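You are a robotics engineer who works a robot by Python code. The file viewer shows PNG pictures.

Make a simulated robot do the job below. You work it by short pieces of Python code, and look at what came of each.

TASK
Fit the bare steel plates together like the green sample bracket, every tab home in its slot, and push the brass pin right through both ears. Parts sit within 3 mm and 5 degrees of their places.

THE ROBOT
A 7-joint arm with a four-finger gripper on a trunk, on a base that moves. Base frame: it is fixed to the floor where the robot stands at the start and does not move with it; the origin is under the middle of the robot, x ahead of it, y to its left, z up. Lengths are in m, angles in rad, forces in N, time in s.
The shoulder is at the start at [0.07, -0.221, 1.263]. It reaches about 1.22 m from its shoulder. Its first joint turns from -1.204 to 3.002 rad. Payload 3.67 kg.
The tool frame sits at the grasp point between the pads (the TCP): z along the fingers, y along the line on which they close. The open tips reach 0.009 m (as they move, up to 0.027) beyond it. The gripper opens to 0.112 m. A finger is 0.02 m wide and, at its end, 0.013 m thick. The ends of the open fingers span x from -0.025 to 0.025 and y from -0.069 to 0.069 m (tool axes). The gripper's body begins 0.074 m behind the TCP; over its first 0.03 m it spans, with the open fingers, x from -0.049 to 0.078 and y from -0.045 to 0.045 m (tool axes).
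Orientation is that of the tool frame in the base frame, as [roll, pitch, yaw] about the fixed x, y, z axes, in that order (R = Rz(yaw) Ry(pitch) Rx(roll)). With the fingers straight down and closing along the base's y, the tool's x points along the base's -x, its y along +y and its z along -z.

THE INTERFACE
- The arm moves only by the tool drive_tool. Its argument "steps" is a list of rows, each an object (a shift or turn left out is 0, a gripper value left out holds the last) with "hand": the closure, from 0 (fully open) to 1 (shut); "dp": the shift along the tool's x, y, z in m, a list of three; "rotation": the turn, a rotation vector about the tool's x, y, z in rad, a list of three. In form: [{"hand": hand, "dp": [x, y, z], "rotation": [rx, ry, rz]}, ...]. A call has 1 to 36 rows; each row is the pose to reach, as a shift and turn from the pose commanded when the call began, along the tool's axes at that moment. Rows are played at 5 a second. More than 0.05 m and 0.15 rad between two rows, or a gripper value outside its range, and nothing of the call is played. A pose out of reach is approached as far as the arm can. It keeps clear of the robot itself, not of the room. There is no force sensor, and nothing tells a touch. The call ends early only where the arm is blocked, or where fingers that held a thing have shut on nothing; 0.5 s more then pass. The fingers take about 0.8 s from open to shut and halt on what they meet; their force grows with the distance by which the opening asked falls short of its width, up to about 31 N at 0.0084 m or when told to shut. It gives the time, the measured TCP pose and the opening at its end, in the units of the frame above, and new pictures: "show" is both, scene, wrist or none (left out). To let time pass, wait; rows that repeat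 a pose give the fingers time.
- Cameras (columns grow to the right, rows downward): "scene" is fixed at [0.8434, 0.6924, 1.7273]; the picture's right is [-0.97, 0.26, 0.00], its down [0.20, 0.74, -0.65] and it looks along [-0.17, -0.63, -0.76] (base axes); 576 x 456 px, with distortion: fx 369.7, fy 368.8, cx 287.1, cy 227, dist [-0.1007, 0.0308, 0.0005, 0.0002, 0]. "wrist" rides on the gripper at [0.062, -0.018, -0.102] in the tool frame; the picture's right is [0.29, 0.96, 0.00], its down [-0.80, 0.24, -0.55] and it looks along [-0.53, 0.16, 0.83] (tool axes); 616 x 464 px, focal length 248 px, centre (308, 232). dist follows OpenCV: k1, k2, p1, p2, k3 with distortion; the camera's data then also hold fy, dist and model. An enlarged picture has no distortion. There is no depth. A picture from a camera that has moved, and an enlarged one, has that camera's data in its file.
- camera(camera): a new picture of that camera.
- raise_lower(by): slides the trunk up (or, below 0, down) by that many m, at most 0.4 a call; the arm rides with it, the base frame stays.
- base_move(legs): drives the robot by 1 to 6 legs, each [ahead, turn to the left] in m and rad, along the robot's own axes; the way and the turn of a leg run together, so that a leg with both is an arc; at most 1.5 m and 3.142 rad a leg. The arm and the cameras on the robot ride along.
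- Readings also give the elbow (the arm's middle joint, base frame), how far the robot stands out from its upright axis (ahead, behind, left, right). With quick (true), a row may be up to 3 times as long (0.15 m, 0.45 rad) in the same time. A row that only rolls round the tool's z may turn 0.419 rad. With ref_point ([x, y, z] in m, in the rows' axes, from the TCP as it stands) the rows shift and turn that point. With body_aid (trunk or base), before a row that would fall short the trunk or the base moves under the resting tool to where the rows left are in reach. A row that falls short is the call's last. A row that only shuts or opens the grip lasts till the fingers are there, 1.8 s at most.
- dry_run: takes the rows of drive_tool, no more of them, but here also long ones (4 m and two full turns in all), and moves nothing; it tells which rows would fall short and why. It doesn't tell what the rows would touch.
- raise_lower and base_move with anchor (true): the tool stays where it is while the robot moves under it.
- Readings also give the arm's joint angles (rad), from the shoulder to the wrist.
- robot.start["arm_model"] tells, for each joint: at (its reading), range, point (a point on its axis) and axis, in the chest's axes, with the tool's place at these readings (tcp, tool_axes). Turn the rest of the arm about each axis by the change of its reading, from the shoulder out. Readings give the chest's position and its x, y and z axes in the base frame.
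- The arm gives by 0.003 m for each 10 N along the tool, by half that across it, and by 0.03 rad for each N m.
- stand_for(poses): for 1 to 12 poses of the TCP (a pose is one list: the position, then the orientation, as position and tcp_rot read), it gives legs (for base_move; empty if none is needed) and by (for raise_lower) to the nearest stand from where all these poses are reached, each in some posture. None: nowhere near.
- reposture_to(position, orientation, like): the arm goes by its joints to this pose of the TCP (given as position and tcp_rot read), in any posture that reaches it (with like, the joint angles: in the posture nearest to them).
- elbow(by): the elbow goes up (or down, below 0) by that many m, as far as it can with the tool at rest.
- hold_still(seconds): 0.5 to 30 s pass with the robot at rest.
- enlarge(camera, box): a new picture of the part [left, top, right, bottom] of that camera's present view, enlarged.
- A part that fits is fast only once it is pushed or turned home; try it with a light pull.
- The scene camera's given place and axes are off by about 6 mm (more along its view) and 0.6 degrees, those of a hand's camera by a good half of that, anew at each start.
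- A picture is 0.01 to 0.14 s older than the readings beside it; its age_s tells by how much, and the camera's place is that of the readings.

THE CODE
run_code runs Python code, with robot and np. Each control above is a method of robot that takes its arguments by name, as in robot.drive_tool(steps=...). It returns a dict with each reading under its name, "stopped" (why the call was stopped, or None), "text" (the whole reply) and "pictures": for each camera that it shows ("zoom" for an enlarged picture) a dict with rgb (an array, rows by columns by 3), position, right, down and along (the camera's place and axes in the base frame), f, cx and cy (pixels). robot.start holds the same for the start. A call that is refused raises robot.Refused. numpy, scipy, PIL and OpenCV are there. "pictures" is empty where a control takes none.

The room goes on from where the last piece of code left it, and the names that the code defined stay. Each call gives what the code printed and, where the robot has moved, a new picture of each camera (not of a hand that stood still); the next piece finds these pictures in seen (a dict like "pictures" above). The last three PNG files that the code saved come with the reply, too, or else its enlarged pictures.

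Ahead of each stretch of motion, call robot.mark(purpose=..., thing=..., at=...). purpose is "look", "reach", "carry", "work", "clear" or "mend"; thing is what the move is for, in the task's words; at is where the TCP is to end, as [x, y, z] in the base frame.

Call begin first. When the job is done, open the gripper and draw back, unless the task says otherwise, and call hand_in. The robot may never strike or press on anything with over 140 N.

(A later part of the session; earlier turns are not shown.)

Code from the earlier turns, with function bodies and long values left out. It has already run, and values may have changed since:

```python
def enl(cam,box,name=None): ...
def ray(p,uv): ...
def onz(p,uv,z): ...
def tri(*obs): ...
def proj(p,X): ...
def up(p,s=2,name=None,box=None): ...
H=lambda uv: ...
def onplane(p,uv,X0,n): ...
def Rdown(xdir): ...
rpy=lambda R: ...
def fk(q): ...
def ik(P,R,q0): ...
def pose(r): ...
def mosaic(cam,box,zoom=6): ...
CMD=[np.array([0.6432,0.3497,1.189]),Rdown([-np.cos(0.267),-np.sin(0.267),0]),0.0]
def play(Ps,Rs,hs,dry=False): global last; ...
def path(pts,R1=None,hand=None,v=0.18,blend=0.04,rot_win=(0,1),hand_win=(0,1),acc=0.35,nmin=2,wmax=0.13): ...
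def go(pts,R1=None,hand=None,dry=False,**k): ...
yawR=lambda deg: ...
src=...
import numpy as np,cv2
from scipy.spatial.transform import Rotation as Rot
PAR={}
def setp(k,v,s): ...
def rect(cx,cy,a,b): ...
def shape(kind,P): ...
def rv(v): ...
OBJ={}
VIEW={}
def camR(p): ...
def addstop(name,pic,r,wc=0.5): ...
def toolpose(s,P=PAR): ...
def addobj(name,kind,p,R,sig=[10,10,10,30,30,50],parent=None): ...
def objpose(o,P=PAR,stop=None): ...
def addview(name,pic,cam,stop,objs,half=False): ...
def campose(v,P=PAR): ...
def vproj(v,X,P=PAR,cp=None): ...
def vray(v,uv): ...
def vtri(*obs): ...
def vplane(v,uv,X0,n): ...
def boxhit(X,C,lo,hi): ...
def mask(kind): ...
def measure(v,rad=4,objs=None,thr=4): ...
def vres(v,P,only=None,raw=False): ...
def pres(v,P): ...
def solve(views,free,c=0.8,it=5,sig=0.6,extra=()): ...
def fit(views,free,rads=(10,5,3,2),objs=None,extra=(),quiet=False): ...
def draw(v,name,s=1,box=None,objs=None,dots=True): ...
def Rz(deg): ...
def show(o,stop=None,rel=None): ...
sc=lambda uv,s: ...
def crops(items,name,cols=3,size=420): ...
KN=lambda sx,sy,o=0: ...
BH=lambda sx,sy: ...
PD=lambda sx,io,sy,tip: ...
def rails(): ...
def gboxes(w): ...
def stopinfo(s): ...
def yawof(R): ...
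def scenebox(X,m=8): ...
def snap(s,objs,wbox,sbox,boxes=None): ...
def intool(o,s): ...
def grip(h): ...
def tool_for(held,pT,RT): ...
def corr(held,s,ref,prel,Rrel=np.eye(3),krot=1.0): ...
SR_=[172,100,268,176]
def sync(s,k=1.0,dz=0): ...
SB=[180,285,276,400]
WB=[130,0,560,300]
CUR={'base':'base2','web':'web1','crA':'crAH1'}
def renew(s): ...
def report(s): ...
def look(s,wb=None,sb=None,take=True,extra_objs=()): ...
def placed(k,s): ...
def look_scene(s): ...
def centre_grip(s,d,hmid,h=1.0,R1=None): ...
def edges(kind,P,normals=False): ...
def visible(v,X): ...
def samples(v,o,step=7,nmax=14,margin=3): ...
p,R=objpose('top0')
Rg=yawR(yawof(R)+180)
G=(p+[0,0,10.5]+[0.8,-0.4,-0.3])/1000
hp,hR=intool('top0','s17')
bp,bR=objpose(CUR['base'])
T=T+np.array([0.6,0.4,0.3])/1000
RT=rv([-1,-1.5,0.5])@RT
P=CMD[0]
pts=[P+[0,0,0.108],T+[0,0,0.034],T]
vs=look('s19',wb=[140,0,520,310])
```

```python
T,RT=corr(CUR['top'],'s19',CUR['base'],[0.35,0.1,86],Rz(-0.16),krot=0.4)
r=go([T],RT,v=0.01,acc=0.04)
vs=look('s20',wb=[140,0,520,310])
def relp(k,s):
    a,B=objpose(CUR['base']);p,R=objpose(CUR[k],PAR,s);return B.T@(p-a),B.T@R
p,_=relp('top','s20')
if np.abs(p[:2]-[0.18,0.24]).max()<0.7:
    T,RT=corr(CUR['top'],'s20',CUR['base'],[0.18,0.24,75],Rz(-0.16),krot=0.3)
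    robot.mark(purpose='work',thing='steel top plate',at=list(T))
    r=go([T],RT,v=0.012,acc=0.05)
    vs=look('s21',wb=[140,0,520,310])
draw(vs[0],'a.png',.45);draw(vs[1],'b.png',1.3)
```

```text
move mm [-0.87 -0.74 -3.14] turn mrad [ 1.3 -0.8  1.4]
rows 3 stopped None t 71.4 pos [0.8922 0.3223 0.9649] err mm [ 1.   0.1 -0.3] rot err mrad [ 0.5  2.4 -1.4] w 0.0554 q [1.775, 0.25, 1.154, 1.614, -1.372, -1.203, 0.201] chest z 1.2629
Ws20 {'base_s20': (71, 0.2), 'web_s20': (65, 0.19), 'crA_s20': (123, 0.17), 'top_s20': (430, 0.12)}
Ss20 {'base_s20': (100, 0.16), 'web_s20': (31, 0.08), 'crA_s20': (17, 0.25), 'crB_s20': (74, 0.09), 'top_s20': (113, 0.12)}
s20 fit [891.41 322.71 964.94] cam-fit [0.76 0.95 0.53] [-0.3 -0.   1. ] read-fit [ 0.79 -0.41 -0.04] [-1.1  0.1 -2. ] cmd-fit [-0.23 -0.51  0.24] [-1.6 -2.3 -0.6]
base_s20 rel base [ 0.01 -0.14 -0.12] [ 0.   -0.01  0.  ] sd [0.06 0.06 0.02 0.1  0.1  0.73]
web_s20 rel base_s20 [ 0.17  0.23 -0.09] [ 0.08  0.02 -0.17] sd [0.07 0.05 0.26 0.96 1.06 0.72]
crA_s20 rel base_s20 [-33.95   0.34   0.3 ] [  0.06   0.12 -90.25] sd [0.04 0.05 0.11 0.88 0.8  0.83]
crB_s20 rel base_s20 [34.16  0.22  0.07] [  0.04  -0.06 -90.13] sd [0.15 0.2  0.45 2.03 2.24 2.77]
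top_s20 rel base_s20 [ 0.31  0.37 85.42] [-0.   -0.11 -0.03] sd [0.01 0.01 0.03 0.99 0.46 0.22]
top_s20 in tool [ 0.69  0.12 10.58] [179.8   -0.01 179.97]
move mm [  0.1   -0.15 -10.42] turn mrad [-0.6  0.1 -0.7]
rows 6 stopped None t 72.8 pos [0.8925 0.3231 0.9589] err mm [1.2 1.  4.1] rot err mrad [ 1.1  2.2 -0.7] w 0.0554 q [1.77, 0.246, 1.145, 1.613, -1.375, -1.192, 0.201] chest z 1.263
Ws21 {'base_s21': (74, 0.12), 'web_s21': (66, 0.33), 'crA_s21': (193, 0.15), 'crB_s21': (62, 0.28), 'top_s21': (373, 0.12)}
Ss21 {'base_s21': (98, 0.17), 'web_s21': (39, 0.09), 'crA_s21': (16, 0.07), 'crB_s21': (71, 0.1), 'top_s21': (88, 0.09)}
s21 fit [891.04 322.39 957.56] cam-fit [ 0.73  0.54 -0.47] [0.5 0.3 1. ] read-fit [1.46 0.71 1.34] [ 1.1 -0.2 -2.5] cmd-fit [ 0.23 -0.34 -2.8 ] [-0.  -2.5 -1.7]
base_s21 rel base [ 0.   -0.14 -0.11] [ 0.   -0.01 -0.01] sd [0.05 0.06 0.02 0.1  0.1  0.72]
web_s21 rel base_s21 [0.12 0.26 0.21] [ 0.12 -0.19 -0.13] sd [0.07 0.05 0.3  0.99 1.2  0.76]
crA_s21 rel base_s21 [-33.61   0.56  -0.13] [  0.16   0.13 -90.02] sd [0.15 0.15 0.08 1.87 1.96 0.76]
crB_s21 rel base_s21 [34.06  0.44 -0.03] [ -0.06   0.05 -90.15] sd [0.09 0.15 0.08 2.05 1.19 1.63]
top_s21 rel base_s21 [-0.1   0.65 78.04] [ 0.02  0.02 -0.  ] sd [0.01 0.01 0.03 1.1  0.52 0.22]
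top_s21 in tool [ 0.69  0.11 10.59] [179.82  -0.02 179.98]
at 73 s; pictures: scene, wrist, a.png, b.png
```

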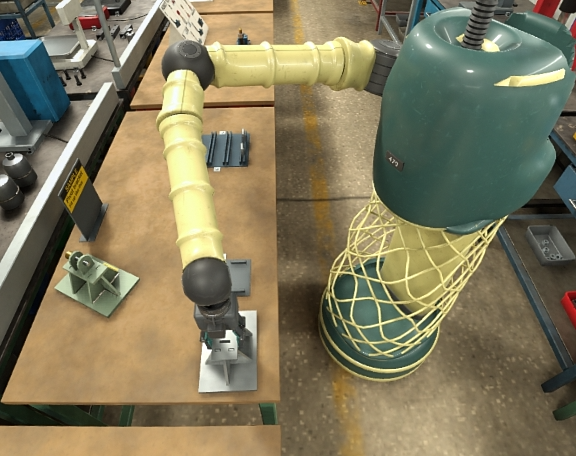

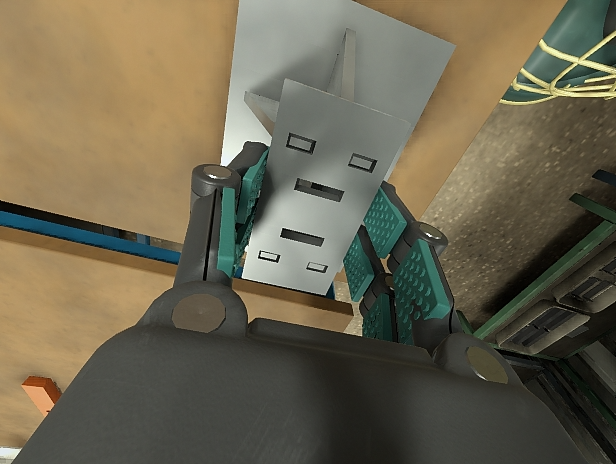

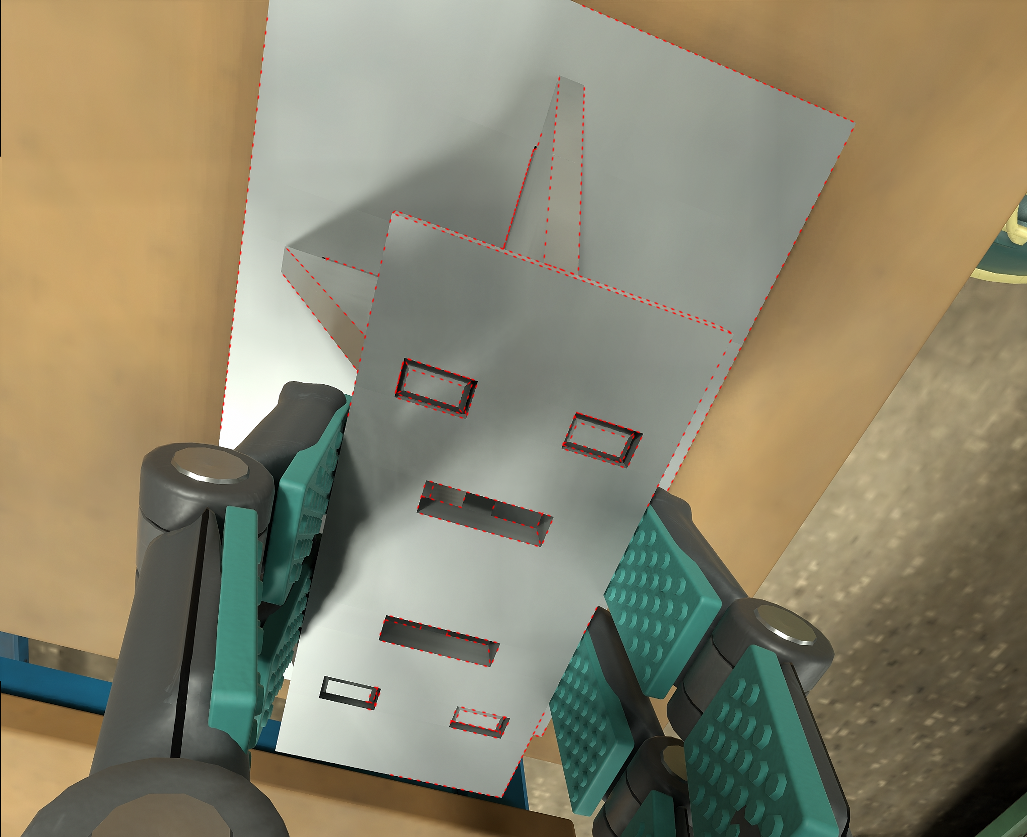

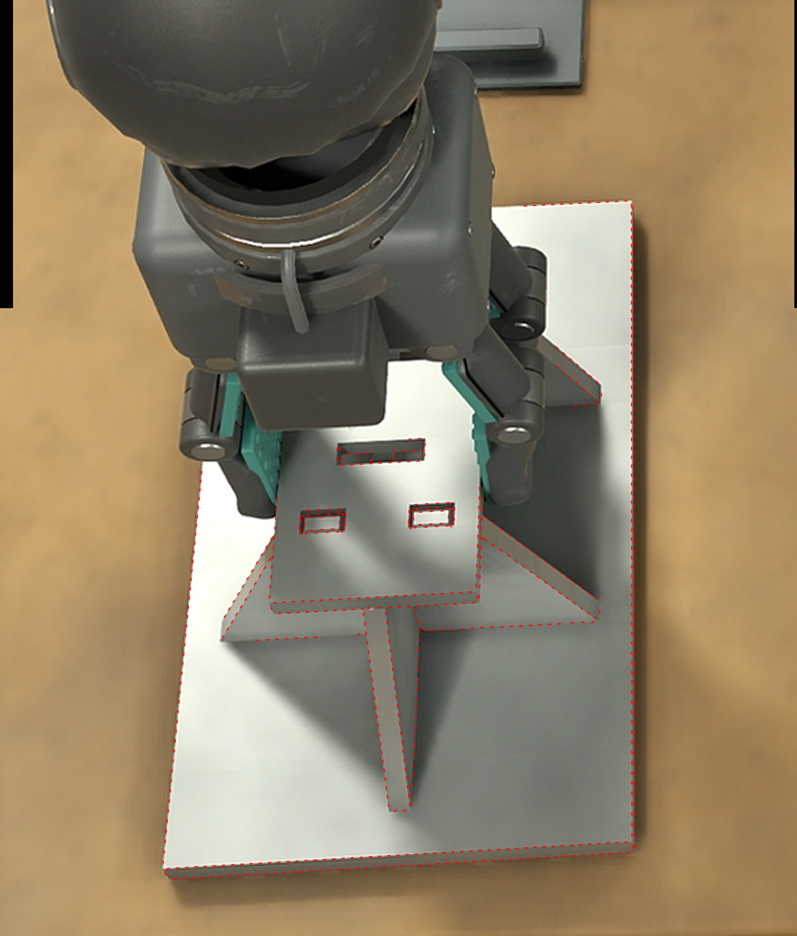

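```python
placed('top','s21')
for k in('web','crA','crB'): 
    addobj(k+'_keep',OBJ[CUR[k]]['kind'],*[(O['P']+O['R']@PAR[k+'_s19'][:3],O['R']@rv(PAR[k+'_s19'][3:])) for O in [OBJ[k+'_s19']]][0],[.5,.5,.5,20,10,10],CUR['base']);CUR[k]=k+'_keep'
P=CMD[0].copy()
p,R=objpose('earA0');Rg=rv([0,-3,2])@yawR(yawof(R)+180);G=(p+[0,0,48]+[0.6,-0.6,0])/1000
pts=[P+[0,0,0.07],G+[0,0,0.10],G]
go(pts,Rg,0.78,dry=True,v=0.22,blend=0.04,acc=0.25)
robot.mark(purpose='clear',thing='steel top plate',at=list(P+[0,0,0.07]))
r=grip(0.35)
robot.mark(purpose='reach',thing='first ear',at=list(G))
r=go(pts,Rg,0.78,v=0.22,blend=0.04,rot_win=(0.08,0.92),hand_win=(0.2,0.8),acc=0.25);print(r['elbow'])
vs=snap('s22',['earA0','earB0'],[240,0,440,300],SR_,rails())
fit(vs,['s22'],rads=(16,10,6,3,2));stopinfo('s22');hp,hR=intool('earA0','s22')
look_scene('b22')
draw('Ws22','a.png',.5);draw('Sb22','b.png',1.2)
```

```text
every row is in reach
rows 1 stopped None t 73.4 pos [0.8906 0.3224 0.9556] err mm [-0.7  0.3  0.8] rot err mrad [-0.4  4.6 -0.7] w 0.072 q [1.768, 0.244, 1.143, 1.613, -1.375, -1.19, 0.202] chest z 1.2628
rows 25 stopped None t 78.9 pos [ 0.7175 -0.3927  0.9193] err mm [ 0.3 -1.   0.9] rot err mrad [1.3 0.  1.3] w 0.0246 q [2.079, 1.967, 0.887, 2.34, -1.854, -1.552, -0.627] chest z 1.2631
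[0.3296, -0.6773, 1.1607]
Ws22 {'earA0': (214, 0.28), 'earB0': (150, 0.21)}
Ss22 {'earA0': (23, 0.2), 'earB0': (7, 0.1)}
s22 fit [ 717.53 -392.89  918.74] cam-fit [-0.95  1.43  0.55] [-0.5 -1.2  1.2] read-fit [-0.03  0.19  0.56] [-0.8 -0.9 -1.5] cmd-fit [-0.34  1.16 -0.32] [-2.1 -0.9 -2.8]
earA0 in tool [-1.37  1.4  48.32] [-179.88   -0.22 -179.73]
Sb22 {'base_b22': (107, 0.13), 'web_b22': (42, 0.1), 'crA_b22': (73, 0.05), 'crB_b22': (82, 0.09), 'top_b22': (155, 0.08)}
base_b22 rel base [-0.01 -0.08 -0.11] [ 0.   -0.01  0.01] sd [0.07 0.07 0.02 0.1  0.1  0.92]
web_b22 rel base_b22 [0.2  0.15 0.  ] [ 0.01 -0.03 -0.18] sd [0.35 0.19 0.48 2.74 4.91 2.38]
crA_b22 rel base_b22 [-33.8    0.36  -0.05] [  0.12   0.05 -90.1 ] sd [0.16 0.25 0.43 2.22 2.07 2.99]
crB_b22 rel base_b22 [34.2   0.32  0.08] [  0.05   0.04 -90.08] sd [0.16 0.2  0.45 1.66 1.91 2.68]
top_b22 rel base_b22 [-0.08  0.62 78.11] [-0.03 -0.03 -0.02] sd [0.2  0.1  0.43 5.64 2.48 1.61]
at 79 s; pictures: scene, wrist, a.png, b.png
```

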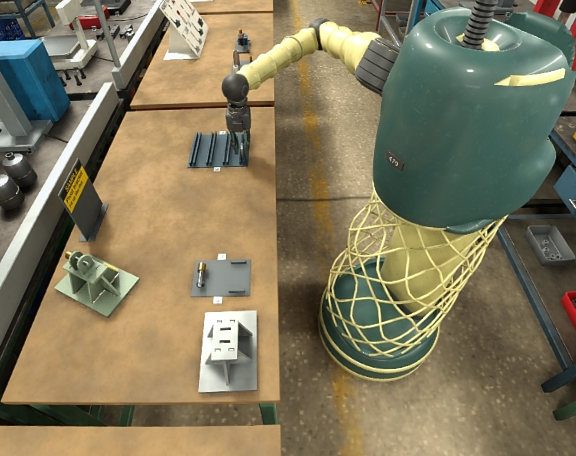

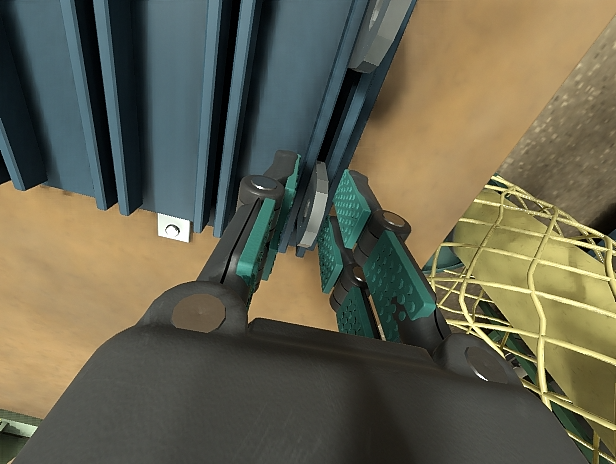

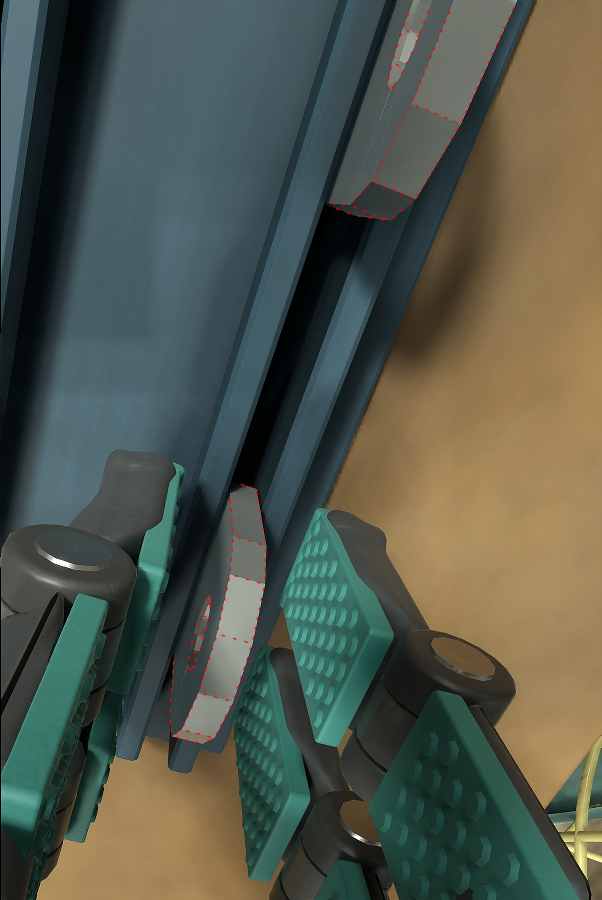

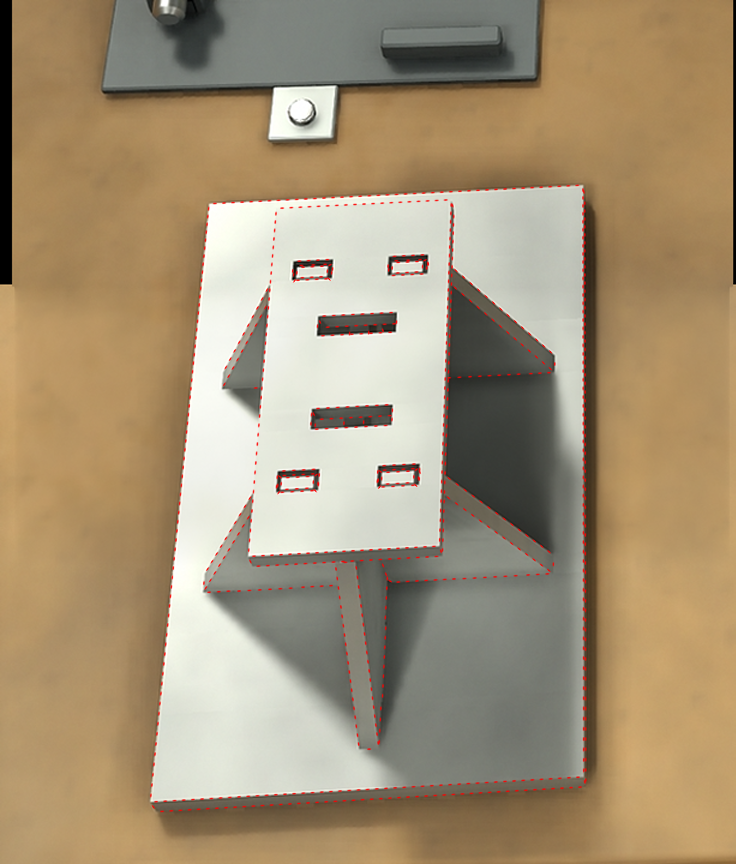

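```python
r=centre_grip('s22',[hp[0]*.6,hp[1]*.7,0],0.85)
assert 0.004<r['gripper_width']<0.008
addobj('earAH0','ear',[0,-0.2,48.2],Rot.from_euler('xyz',[179.7,-0.15,180],degrees=True).as_matrix(),[2,2,2,30,30,30],'tool')
tp_,tR_=objpose(CUR['top'])
T,RT=tool_for('earAH0',tp_+tR_@[-15,0,13],tR_@Rz(-90));T=T+np.array([0.3,-0.3,0])/1000;RT=rv([-1,-2,-4])@RT
P=CMD[0]
pts=[P+[0,0,0.115],T+[0,0,0.04],T]
robot.mark(purpose='carry',thing='first ear',at=list(T-[0,0,0.013]))
r=go(pts,RT,v=0.2,blend=0.05,rot_win=(0.1,0.9),acc=0.2,wmax=0.145)
CUR['earA']='earAH0'
vs=look('s23',wb=[140,0,500,300])
draw('Ws23','a.png',.55);draw('Ss23','b.png',1.5)
```

```text
rows 3 stopped None t 79.8 pos [ 0.7143 -0.3916  0.919 ] err mm [-2.1 -0.9  0.6] rot err mrad [2.8 1.7 1.3] w 0.006 q [2.079, 1.967, 0.887, 2.344, -1.854, -1.552, -0.623] chest z 1.2631
rows 27 stopped None t 85.6 pos [0.8865 0.3083 1.0081] err mm [-1.1  1.5 -0.2] rot err mrad [1.7 0.8 4.8] w 0.006 q [1.859, 0.278, 1.136, 1.67, -1.319, -1.199, 1.772] chest z 1.2629
Ws23 {'base_s23': (85, 0.09), 'web_s23': (38, 0.08), 'crA_s23': (102, 0.21), 'crB_s23': (97, 0.2), 'top_s23': (162, 0.15), 'earA_s23': (25, 0.13)}
Ss23 {'base_s23': (108, 0.13), 'web_s23': (31, 0.14), 'crA_s23': (46, 0.05), 'crB_s23': (83, 0.08), 'top_s23': (109, 0.08), 'earA_s23': (3, 0.03)}
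s23 fit [ 886.52  307.91 1008.04] cam-fit [ 0.41  0.41 -0.95] [ 0.1 -0.9  0.4] read-fit [-0.02  0.39  0.06] [ 0.4  0.9 -0.1] cmd-fit [ 1.1  -1.15  0.21] [-1.3  0.  -4.8]
base_s23 rel base [-0.   -0.05 -0.11] [ 0.   -0.01  0.01] sd [0.05 0.05 0.02 0.1  0.1  0.64]
web_s23 rel base_s23 [-0.47  0.35 -0.3 ] [ 0.09  0.15 -0.43] sd [0.11 0.19 0.41 2.92 2.59 1.76]
crA_s23 rel base_s23 [-33.75   0.3    0.08] [  0.08   0.02 -90.03] sd [0.05 0.11 0.18 1.24 0.95 1.71]
crB_s23 rel base_s23 [34.15  0.29  0.03] [  0.03   0.02 -90.07] sd [0.05 0.08 0.11 1.09 0.83 1.51]
top_s23 rel base_s23 [-0.13  0.58 78.05] [ 0.    0.02 -0.02] sd [0.05 0.06 0.08 2.54 1.84 0.66]
earA_s23 rel base_s23 [-13.86   1.11  90.66] [  0.48  -0.06 -89.54] sd [ 0.14  0.16  0.47  5.02  1.6  10.68]
earA_s23 in tool [-0.35  0.35 48.44] [-179.89   -0.24  179.57]
at 86 s; pictures: scene, wrist, a.png, b.png
```

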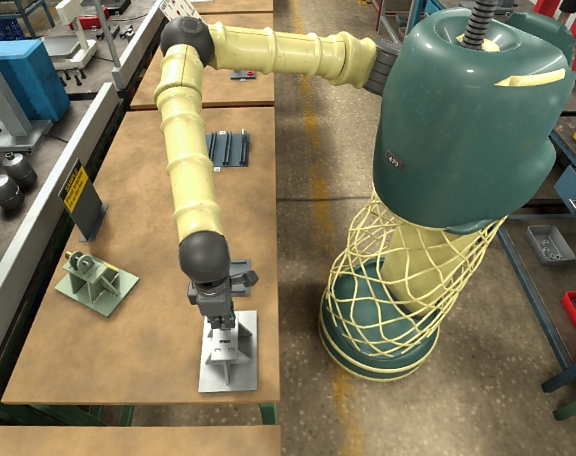

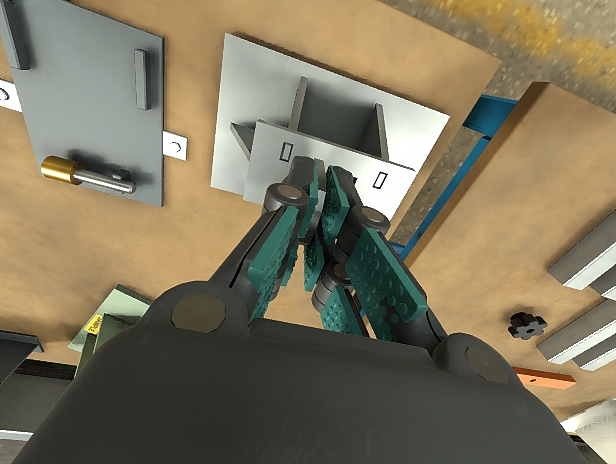

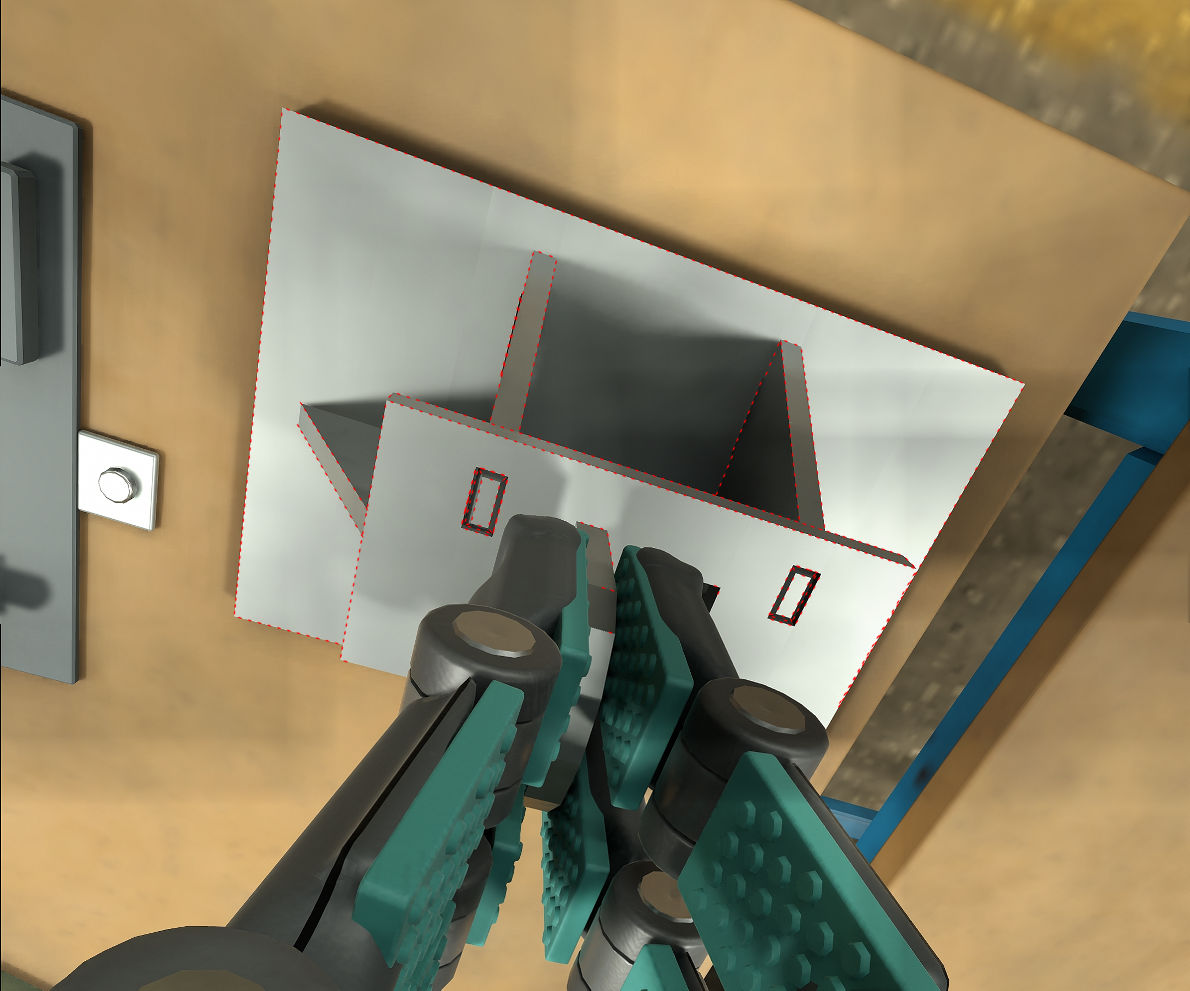

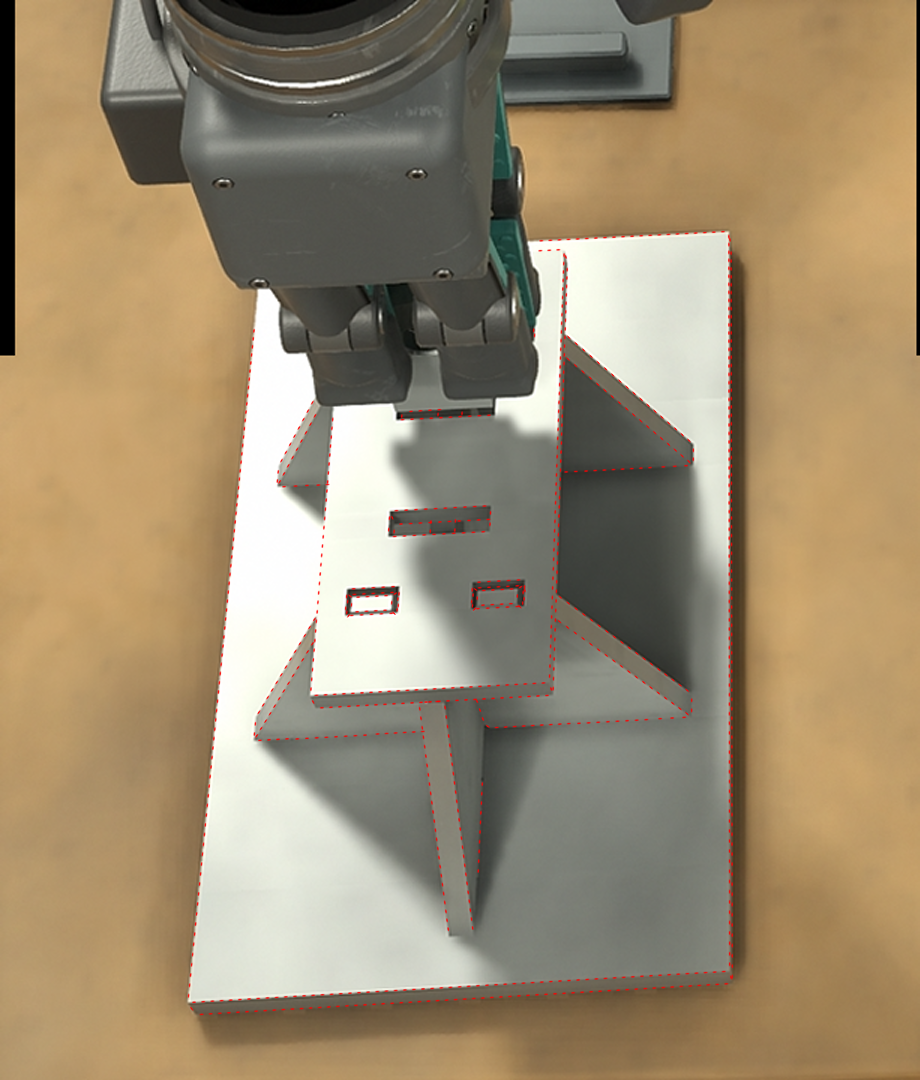

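```python
def gboxes(w):
    B=[((-30,-45,-200),(31,45,-77)),((-51,-20,-130),(-30,20,-80)),((-55,-55,-330),(55,55,-180)),((45,-38,-130),(85,0,-90)),((30,-25,-135),(50,0,-120))]
    h=w/2;ky=h+13.2;kz=-76.5+np.sqrt(56**2-(ky-28)**2)
    for s in(-1,1):
        L=[((-27,18,-86),(27,38,-66.5))]
        for x0,x1 in((-25.1,-4.9),(4.9,25.1)):
            L+=[((x0,h+.2,kz+3),(x1,h+13,kz+47.9)),((x0-1.,ky-9.3,kz-5),(x1+1.,ky+9.3,kz+5)),((x0-1.,ky-5,kz-9.3),(x1+1.,ky+5,kz+9.3)),((x0-1.,ky-7.3,kz-7.3),(x1+1.,ky+7.3,kz+7.3))]
            d=np.array([28-ky,-76.5-kz])/56;n=np.array([d[1],-d[0]])
            for t in np.arange(8,56,4):
                for off in((-3,3,7.5) if t<41 else (-3,3)):
                    c_=np.array([ky,kz])+d*t+n*off;L.append(((x0,c_[0]-3,c_[1]-2.5),(x1,c_[0]+3,c_[1]+2.5)))
        for a,b in L:
            a=np.array(a)*[1,s,1];b=np.array(b)*[1,s,1];B.append((np.minimum(a,b),np.maximum(a,b)))
    return B
fit(vs,[CUR['earA']],rads=(6,4,3,2),objs=[CUR['earA']]);show(CUR['earA'],'s23',CUR['top']);intool(CUR['earA'],'s23')
draw('Ws23','a.png',1.6,(850,880,1250,1520));draw('Ss23','b.png',5,(190,190,390,300))
```

```text
Ws23 {'base_s23': (85, 0.09), 'web_s23': (38, 0.08), 'crA_s23': (102, 0.21), 'crB_s23': (97, 0.2), 'top_s23': (162, 0.15)}
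Ss23 {'base_s23': (108, 0.13), 'web_s23': (31, 0.14), 'crA_s23': (46, 0.05), 'crB_s23': (83, 0.08), 'top_s23': (109, 0.08), 'earA_s23': (8, 0.05)}
earA_s23 rel top_s23 [-13.69   0.88  12.56] [  0.16  -0.15 -89.98] sd [ 1.    0.44  0.91 19.94 18.93 14.54]
earA_s23 in tool [ 0.    0.39 48.48] [ 179.76   -0.14 -179.98]
at 86 s; pictures: a.png, b.png
```

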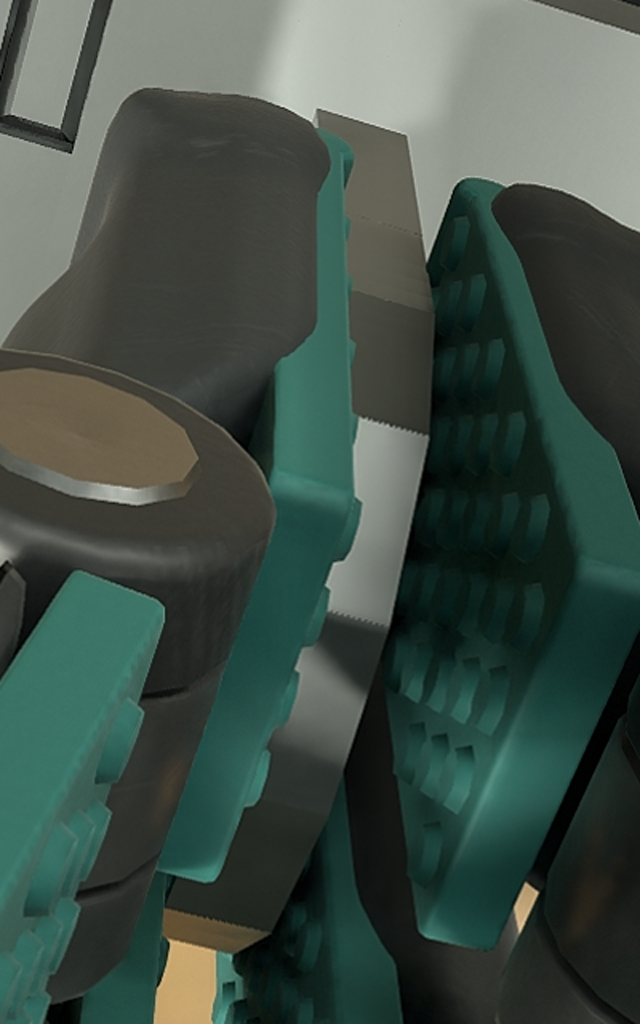

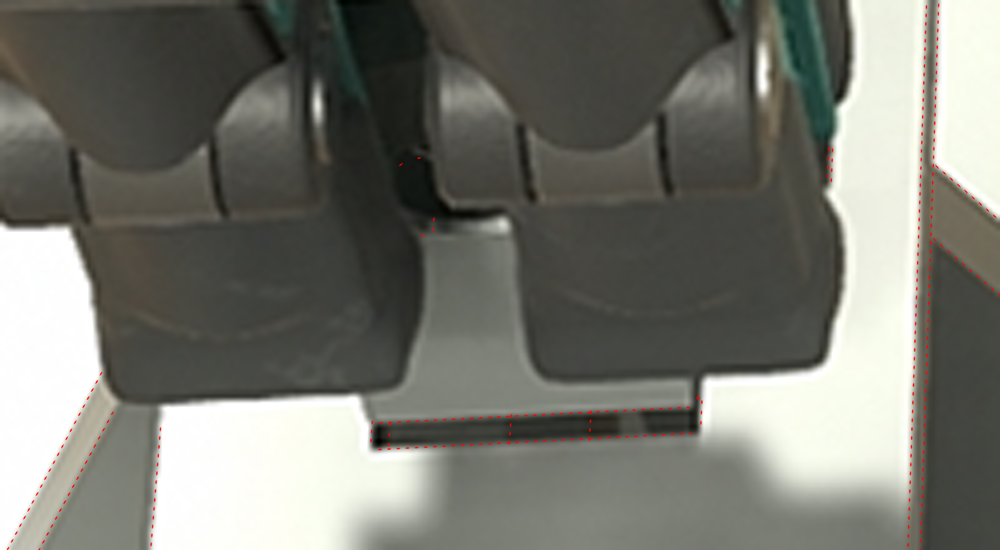

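```python
i0=src.index('def visible');i1=src.index('def samples')
exec(src[i0:i1].replace('def visible','def _visible0').replace("            t0,t1=boxhit(x,c,a,b);vis","            if (c>a).all() and (c<b).all(): continue\n            t0,t1=boxhit(x,c,a,b);vis"))
fit(vs,[CUR['earA']],rads=(8,6,4,3,2),objs=[CUR['earA']]);show(CUR['earA'],'s23',CUR['top']);intool(CUR['earA'],'s23')
draw('Ws23','a.png',1.6,(850,880,1250,1520))
```

```text
Ws23 {'base_s23': (85, 0.09), 'web_s23': (38, 0.08), 'crA_s23': (102, 0.21), 'crB_s23': (97, 0.2), 'top_s23': (162, 0.15), 'earA_s23': (94, 0.1)}
Ss23 {'base_s23': (108, 0.13), 'web_s23': (31, 0.14), 'crA_s23': (46, 0.05), 'crB_s23': (83, 0.08), 'top_s23': (109, 0.08), 'earA_s23': (8, 0.74)}
earA_s23 rel top_s23 [-13.87   0.58  12.85] [  0.64  -0.14 -89.91] sd [0.05 0.05 0.09 1.05 0.92 1.5 ]
earA_s23 in tool [-0.3   0.21 48.19] [-179.76   -0.15  179.96]
at 86 s; pictures: a.png
```

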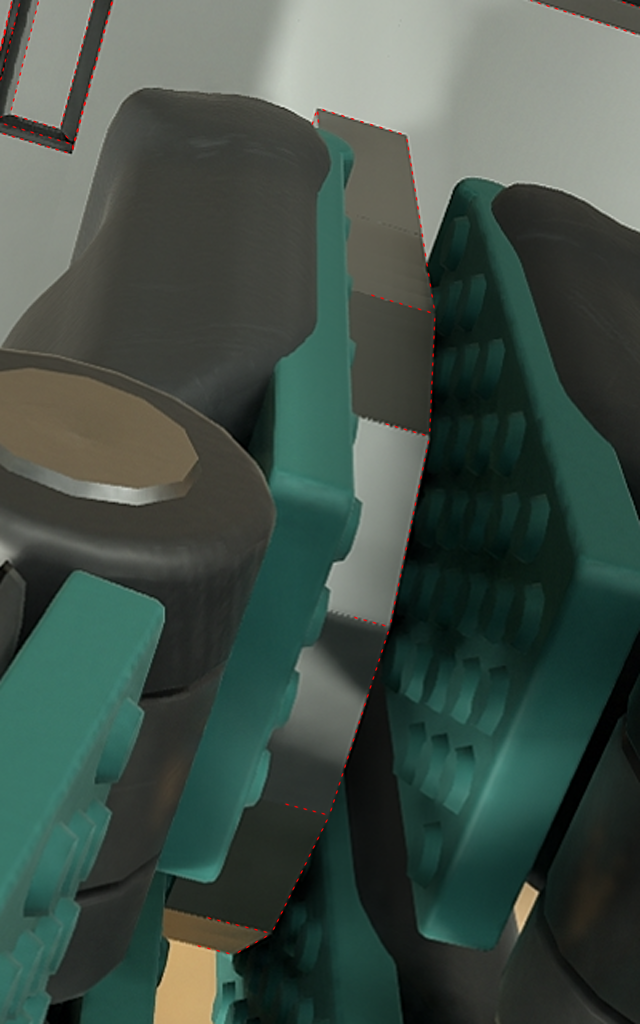

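```python
def setrel(k,p,rpy_): addobj(k+'_k2',OBJ[CUR[k]]['kind'],p,Rot.from_euler('xyz',rpy_,degrees=True).as_matrix(),[.5,.5,.5,20,10,10],CUR['base']);CUR[k]=k+'_k2'
setrel('web',[.25,.15,0],[0,0,-.18])
def look(s,wb=None,sb=None,take=True,extra_objs=()):
    names=renew(s)
    if take: vs=snap(s,names+list(extra_objs),wb or WB,sb or SB)
    else:
        vs=['W'+s,'S'+s];PAR[s][:]=0
        for v in vs: VIEW[v]['objs']=names+list(extra_objs);VIEW[v]['M']={}
    fit(vs,[s,names[0]],rads=(20,14,10,6,3),objs=names[:1]+list(extra_objs),quiet=True)
    fit(vs,[s,names[0]]+names[4:],rads=(10,7,5,3),quiet=True)
    fit(vs,[s]+names,rads=(3,2));report(s);return vs
WB=[140,0,500,300]
T,RT=corr(CUR['earA'],'s23',CUR['top'],[-14.85,0.05,8.5],Rz(-90),krot=0.4)
r=go([T],RT,v=0.01,acc=0.04)
vs=look('s24')
def relt(k,s):
    a,B=objpose(CUR['top']);p,R=objpose(CUR[k],PAR,s);return B.T@(p-a),B.T@R
p,_=relt('earA','s24');print(p)
if np.abs(p[:2]-[-15,0]).max()<0.7:
    T,RT=corr(CUR['earA'],'s24',CUR['top'],[-15,0,-2.5],Rz(-90),krot=0.3)
    robot.mark(purpose='work',thing='first ear',at=list(T))
    r=go([T],RT,v=0.012,acc=0.05)
    vs=look('s25')
draw(vs[0],'a.png',.4);draw(vs[1],'b.png',1.3)
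```

```text
move mm [ 0.4  -0.87 -4.35] turn mrad [-4.1  1.9 -0.6]
rows 4 stopped None t 86.6 pos [0.8876 0.3055 1.0045] err mm [-0.4 -0.4  0.6] rot err mrad [-2.9  1.9  3.4] w 0.006 q [1.855, 0.274, 1.131, 1.665, -1.316, -1.201, 1.768] chest z 1.2631
Ws24 {'base_s24': (85, 0.08), 'web_s24': (53, 0.11), 'crA_s24': (104, 0.22), 'crB_s24': (97, 0.19), 'top_s24': (171, 0.1), 'earA_s24': (93, 0.1)}
Ss24 {'base_s24': (108, 0.15), 'web_s24': (40, 0.11), 'crA_s24': (47, 0.06), 'crB_s24': (83, 0.08), 'top_s24': (110, 0.09), 'earA_s24': (8, 0.7)}
s24 fit [ 887.13  306.58 1004.23] cam-fit [ 1.34 -0.44 -0.37] [ 1.2 -0.   0. ] read-fit [ 0.47 -1.08  0.27] [-1.2  0.2 -1.6] cmd-fit [ 0.88 -0.69 -0.33] [ 1.7 -1.7 -4.9]
base_s24 rel base [ 0.   -0.04 -0.11] [ 0.   -0.01 -0.02] sd [0.05 0.05 0.02 0.1  0.1  0.63]
web_s24 rel base_s24 [0.18 0.12 0.07] [ 0.02 -0.02 -0.15] sd [0.06 0.07 0.29 1.74 1.33 0.77]
crA_s24 rel base_s24 [-33.75   0.29   0.1 ] [  0.08   0.03 -90.01] sd [0.05 0.11 0.18 1.24 0.94 1.7 ]
crB_s24 rel base_s24 [34.17  0.29  0.05] [  0.04   0.04 -90.05] sd [0.05 0.08 0.11 1.1  0.82 1.52]
top_s24 rel base_s24 [-0.13  0.55 78.03] [ 0.01  0.   -0.  ] sd [0.05 0.06 0.07 2.01 1.42 0.59]
earA_s24 rel base_s24 [-15.53   0.35  87.1 ] [  0.17  -0.03 -89.92] sd [0.05 0.05 0.09 1.06 0.92 1.52]
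earA_s24 in tool [-0.3   0.22 48.2 ] [-179.76   -0.15  179.95]
[-15.4021  -0.2021   9.0631]
move mm [ -0.1    0.48 -11.56] turn mrad [-0.8  0.4 -0.4]
rows 7 stopped None t 88.2 pos [0.8873 0.307  0.9952] err mm [-0.6  0.6  2.9] rot err mrad [-2.1  1.6  3.8] w 0.006 q [1.841, 0.272, 1.131, 1.662, -1.328, -1.199, 1.77] chest z 1.263
Ws25 {'base_s25': (100, 0.14), 'web_s25': (54, 0.1), 'crA_s25': (108, 0.15), 'crB_s25': (94, 0.16), 'top_s25': (180, 0.12), 'earA_s25': (90, 0.07)}
Ss25 {'base_s25': (107, 0.12), 'web_s25': (38, 0.12), 'crA_s25': (46, 0.04), 'crB_s25': (83, 0.09), 'top_s25': (102, 0.08)}
s25 fit [886.91 307.33 995.18] cam-fit [ 0.48 -0.21  0.07] [ 1.8  1.2 -0. ] read-fit [ 0.39 -0.33  0.02] [ 0.5 -0.3 -1.5] cmd-fit [ 1.01 -0.97 -2.84] [ 2.6 -1.9 -5.3]
base_s25 rel base [-0.02 -0.03 -0.11] [ 0.   -0.01 -0.03] sd [0.05 0.05 0.02 0.1  0.1  0.64]
web_s25 rel base_s25 [0.17 0.1  0.01] [ 0.01 -0.03 -0.15] sd [0.06 0.07 0.29 1.77 1.26 0.77]
crA_s25 rel base_s25 [-33.75   0.29   0.06] [  0.05   0.05 -90.05] sd [0.04 0.11 0.18 1.2  0.96 1.68]
crB_s25 rel base_s25 [34.2   0.27  0.07] [  0.05   0.03 -90.03] sd [0.05 0.08 0.11 1.1  0.83 1.51]
top_s25 rel base_s25 [-0.14  0.5  78.06] [ 0.05  0.03 -0.06] sd [0.05 0.05 0.07 1.82 1.29 0.57]
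earA_s25 rel base_s25 [-14.94   0.73  78.09] [  0.05  -0.04 -89.96] sd [0.06 0.07 0.1  1.23 1.   1.57]
earA_s25 in tool [-0.3   0.19 48.15] [-179.77   -0.13  180.  ]
at 88 s; pictures: scene, wrist, a.png, b.png
```

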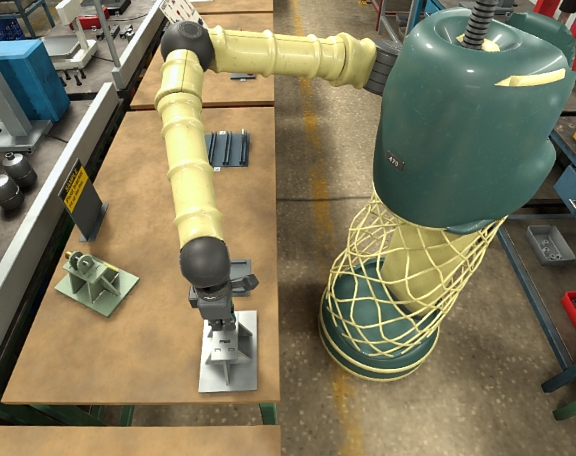

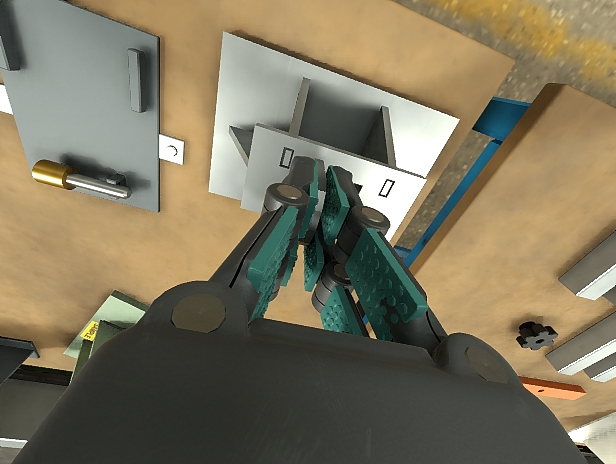

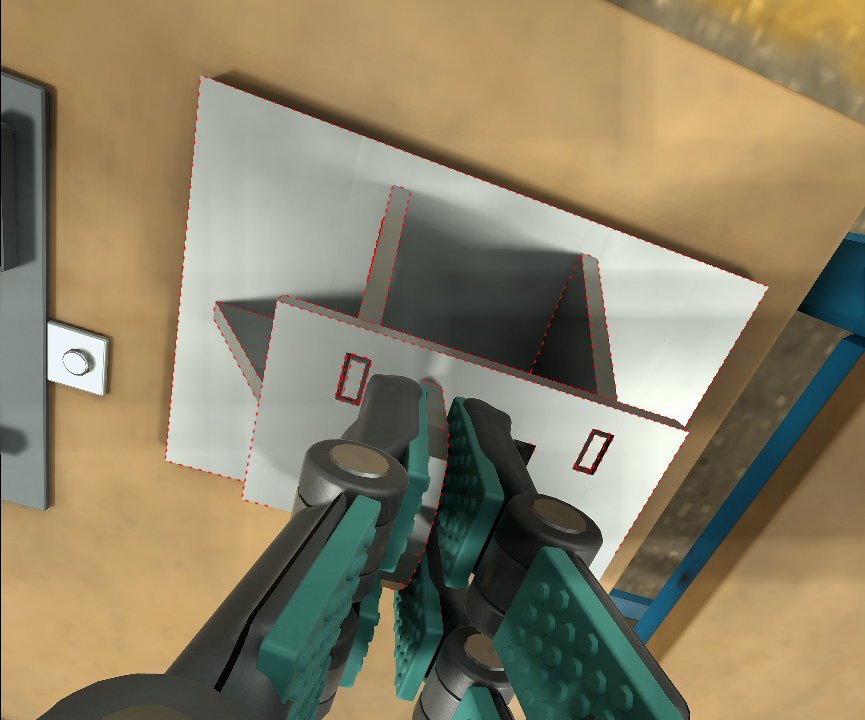

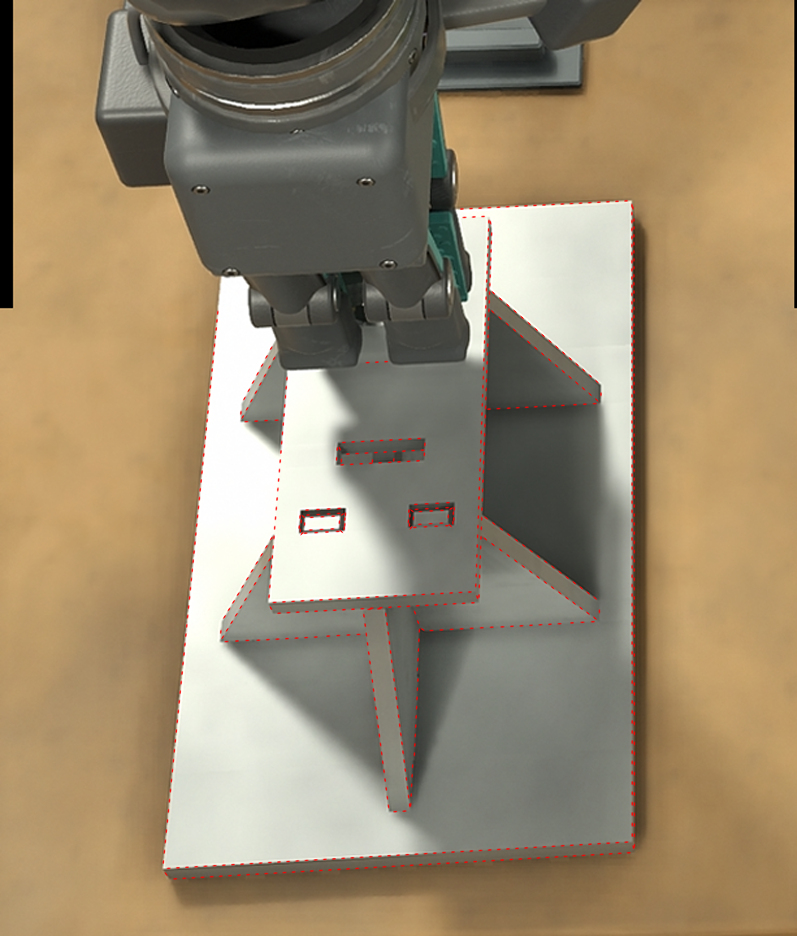

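```python
placed('earA','s25')
P=CMD[0].copy()
p,R=objpose('earB0');Rg=rv([0,-2,1])@yawR(yawof(R)+180);G=(p+[0,0,48]+[0.6,-0.5,-0.2])/1000
pts=[P+[0,0,0.085],G+[0,0,0.10],G]
go(pts,Rg,0.78,dry=True,v=0.22,blend=0.04,acc=0.25,rot_win=(0.08,0.9),wmax=0.145)
robot.mark(purpose='clear',thing='first ear',at=list(P+[0,0,0.085]))
r=grip(0.78)
robot.mark(purpose='reach',thing='second ear',at=list(G))
r=go(pts,Rg,0.78,v=0.22,blend=0.04,rot_win=(0.08,0.9),acc=0.25,wmax=0.145);print(r['elbow'])
vs=snap('s26',['earB0'],[240,100,400,300],SR_,rails())
fit(vs,['s26'],rads=(20,16,10,6,3,2));stopinfo('s26');hp,hR=intool('earB0','s26')
look_scene('b26')
draw('Ws26','a.png',.5);draw('Sb26','b.png',1.2)
```

```text
every row is in reach
rows 1 stopped None t 89.0 pos [0.8879 0.3073 0.9929] err mm [-0.   0.9  0.6] rot err mrad [-1.6  3.5  3.8] w 0.0246 q [1.84, 0.272, 1.129, 1.662, -1.332, -1.196, 1.772] chest z 1.2628
rows 27 stopped None t 94.6 pos [ 0.6961 -0.4801  0.9188] err mm [ 0.3 -1.2  0.5] rot err mrad [ 1.6 -0.   0.3] w 0.0246 q [2.073, 2.138, 0.988, 2.265, -1.866, -1.627, -0.869] chest z 1.2628
[0.2525, -0.6626, 1.1234]
Ws26 {'earB0': (217, 0.24)}
Ss26 {'earB0': (23, 0.21)}
s26 fit [ 696.24 -479.31  917.5 ] cam-fit [ 0.28 -0.27  0.64] [-0.1 -0.8 -2. ] read-fit [-0.14 -0.79  1.3 ] [-0.7 -2.5 -0.8] cmd-fit [-0.42  0.39  0.76] [-2.2 -2.5 -1.2]
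earB0 in tool [-0.52  1.16 47.04] [-180.     -0.17 -179.88]
Sb26 {'base_b26': (104, 0.11), 'web_b26': (38, 0.11), 'crA_b26': (58, 0.06), 'crB_b26': (82, 0.09), 'top_b26': (122, 0.08), 'earA_b26': (56, 0.1)}
base_b26 rel base [-0.01 -0.07 -0.11] [ 0.   -0.01  0.01] sd [0.07 0.07 0.02 0.1  0.1  0.92]
web_b26 rel base_b26 [0.17 0.12 0.01] [-0.01  0.02 -0.17] sd [0.35 0.24 0.48 2.75 4.92 3.27]
crA_b26 rel base_b26 [-33.75   0.36   0.06] [  0.06  -0.02 -90.09] sd [0.15 0.25 0.43 3.01 2.28 3.22]
crB_b26 rel base_b26 [34.2   0.31  0.1 ] [  0.05   0.03 -90.07] sd [0.16 0.2  0.45 1.67 1.9  2.68]
top_b26 rel base_b26 [-0.11  0.58 78.13] [-0.01  0.01 -0.07] sd [0.2  0.1  0.43 6.57 3.54 1.77]
earA_b26 rel base_b26 [-14.88   0.8   78.08] [  0.12   0.11 -90.  ] sd [0.14 0.26 0.45 4.38 3.69 5.3 ]
at 95 s; pictures: scene, wrist, a.png, b.png
```

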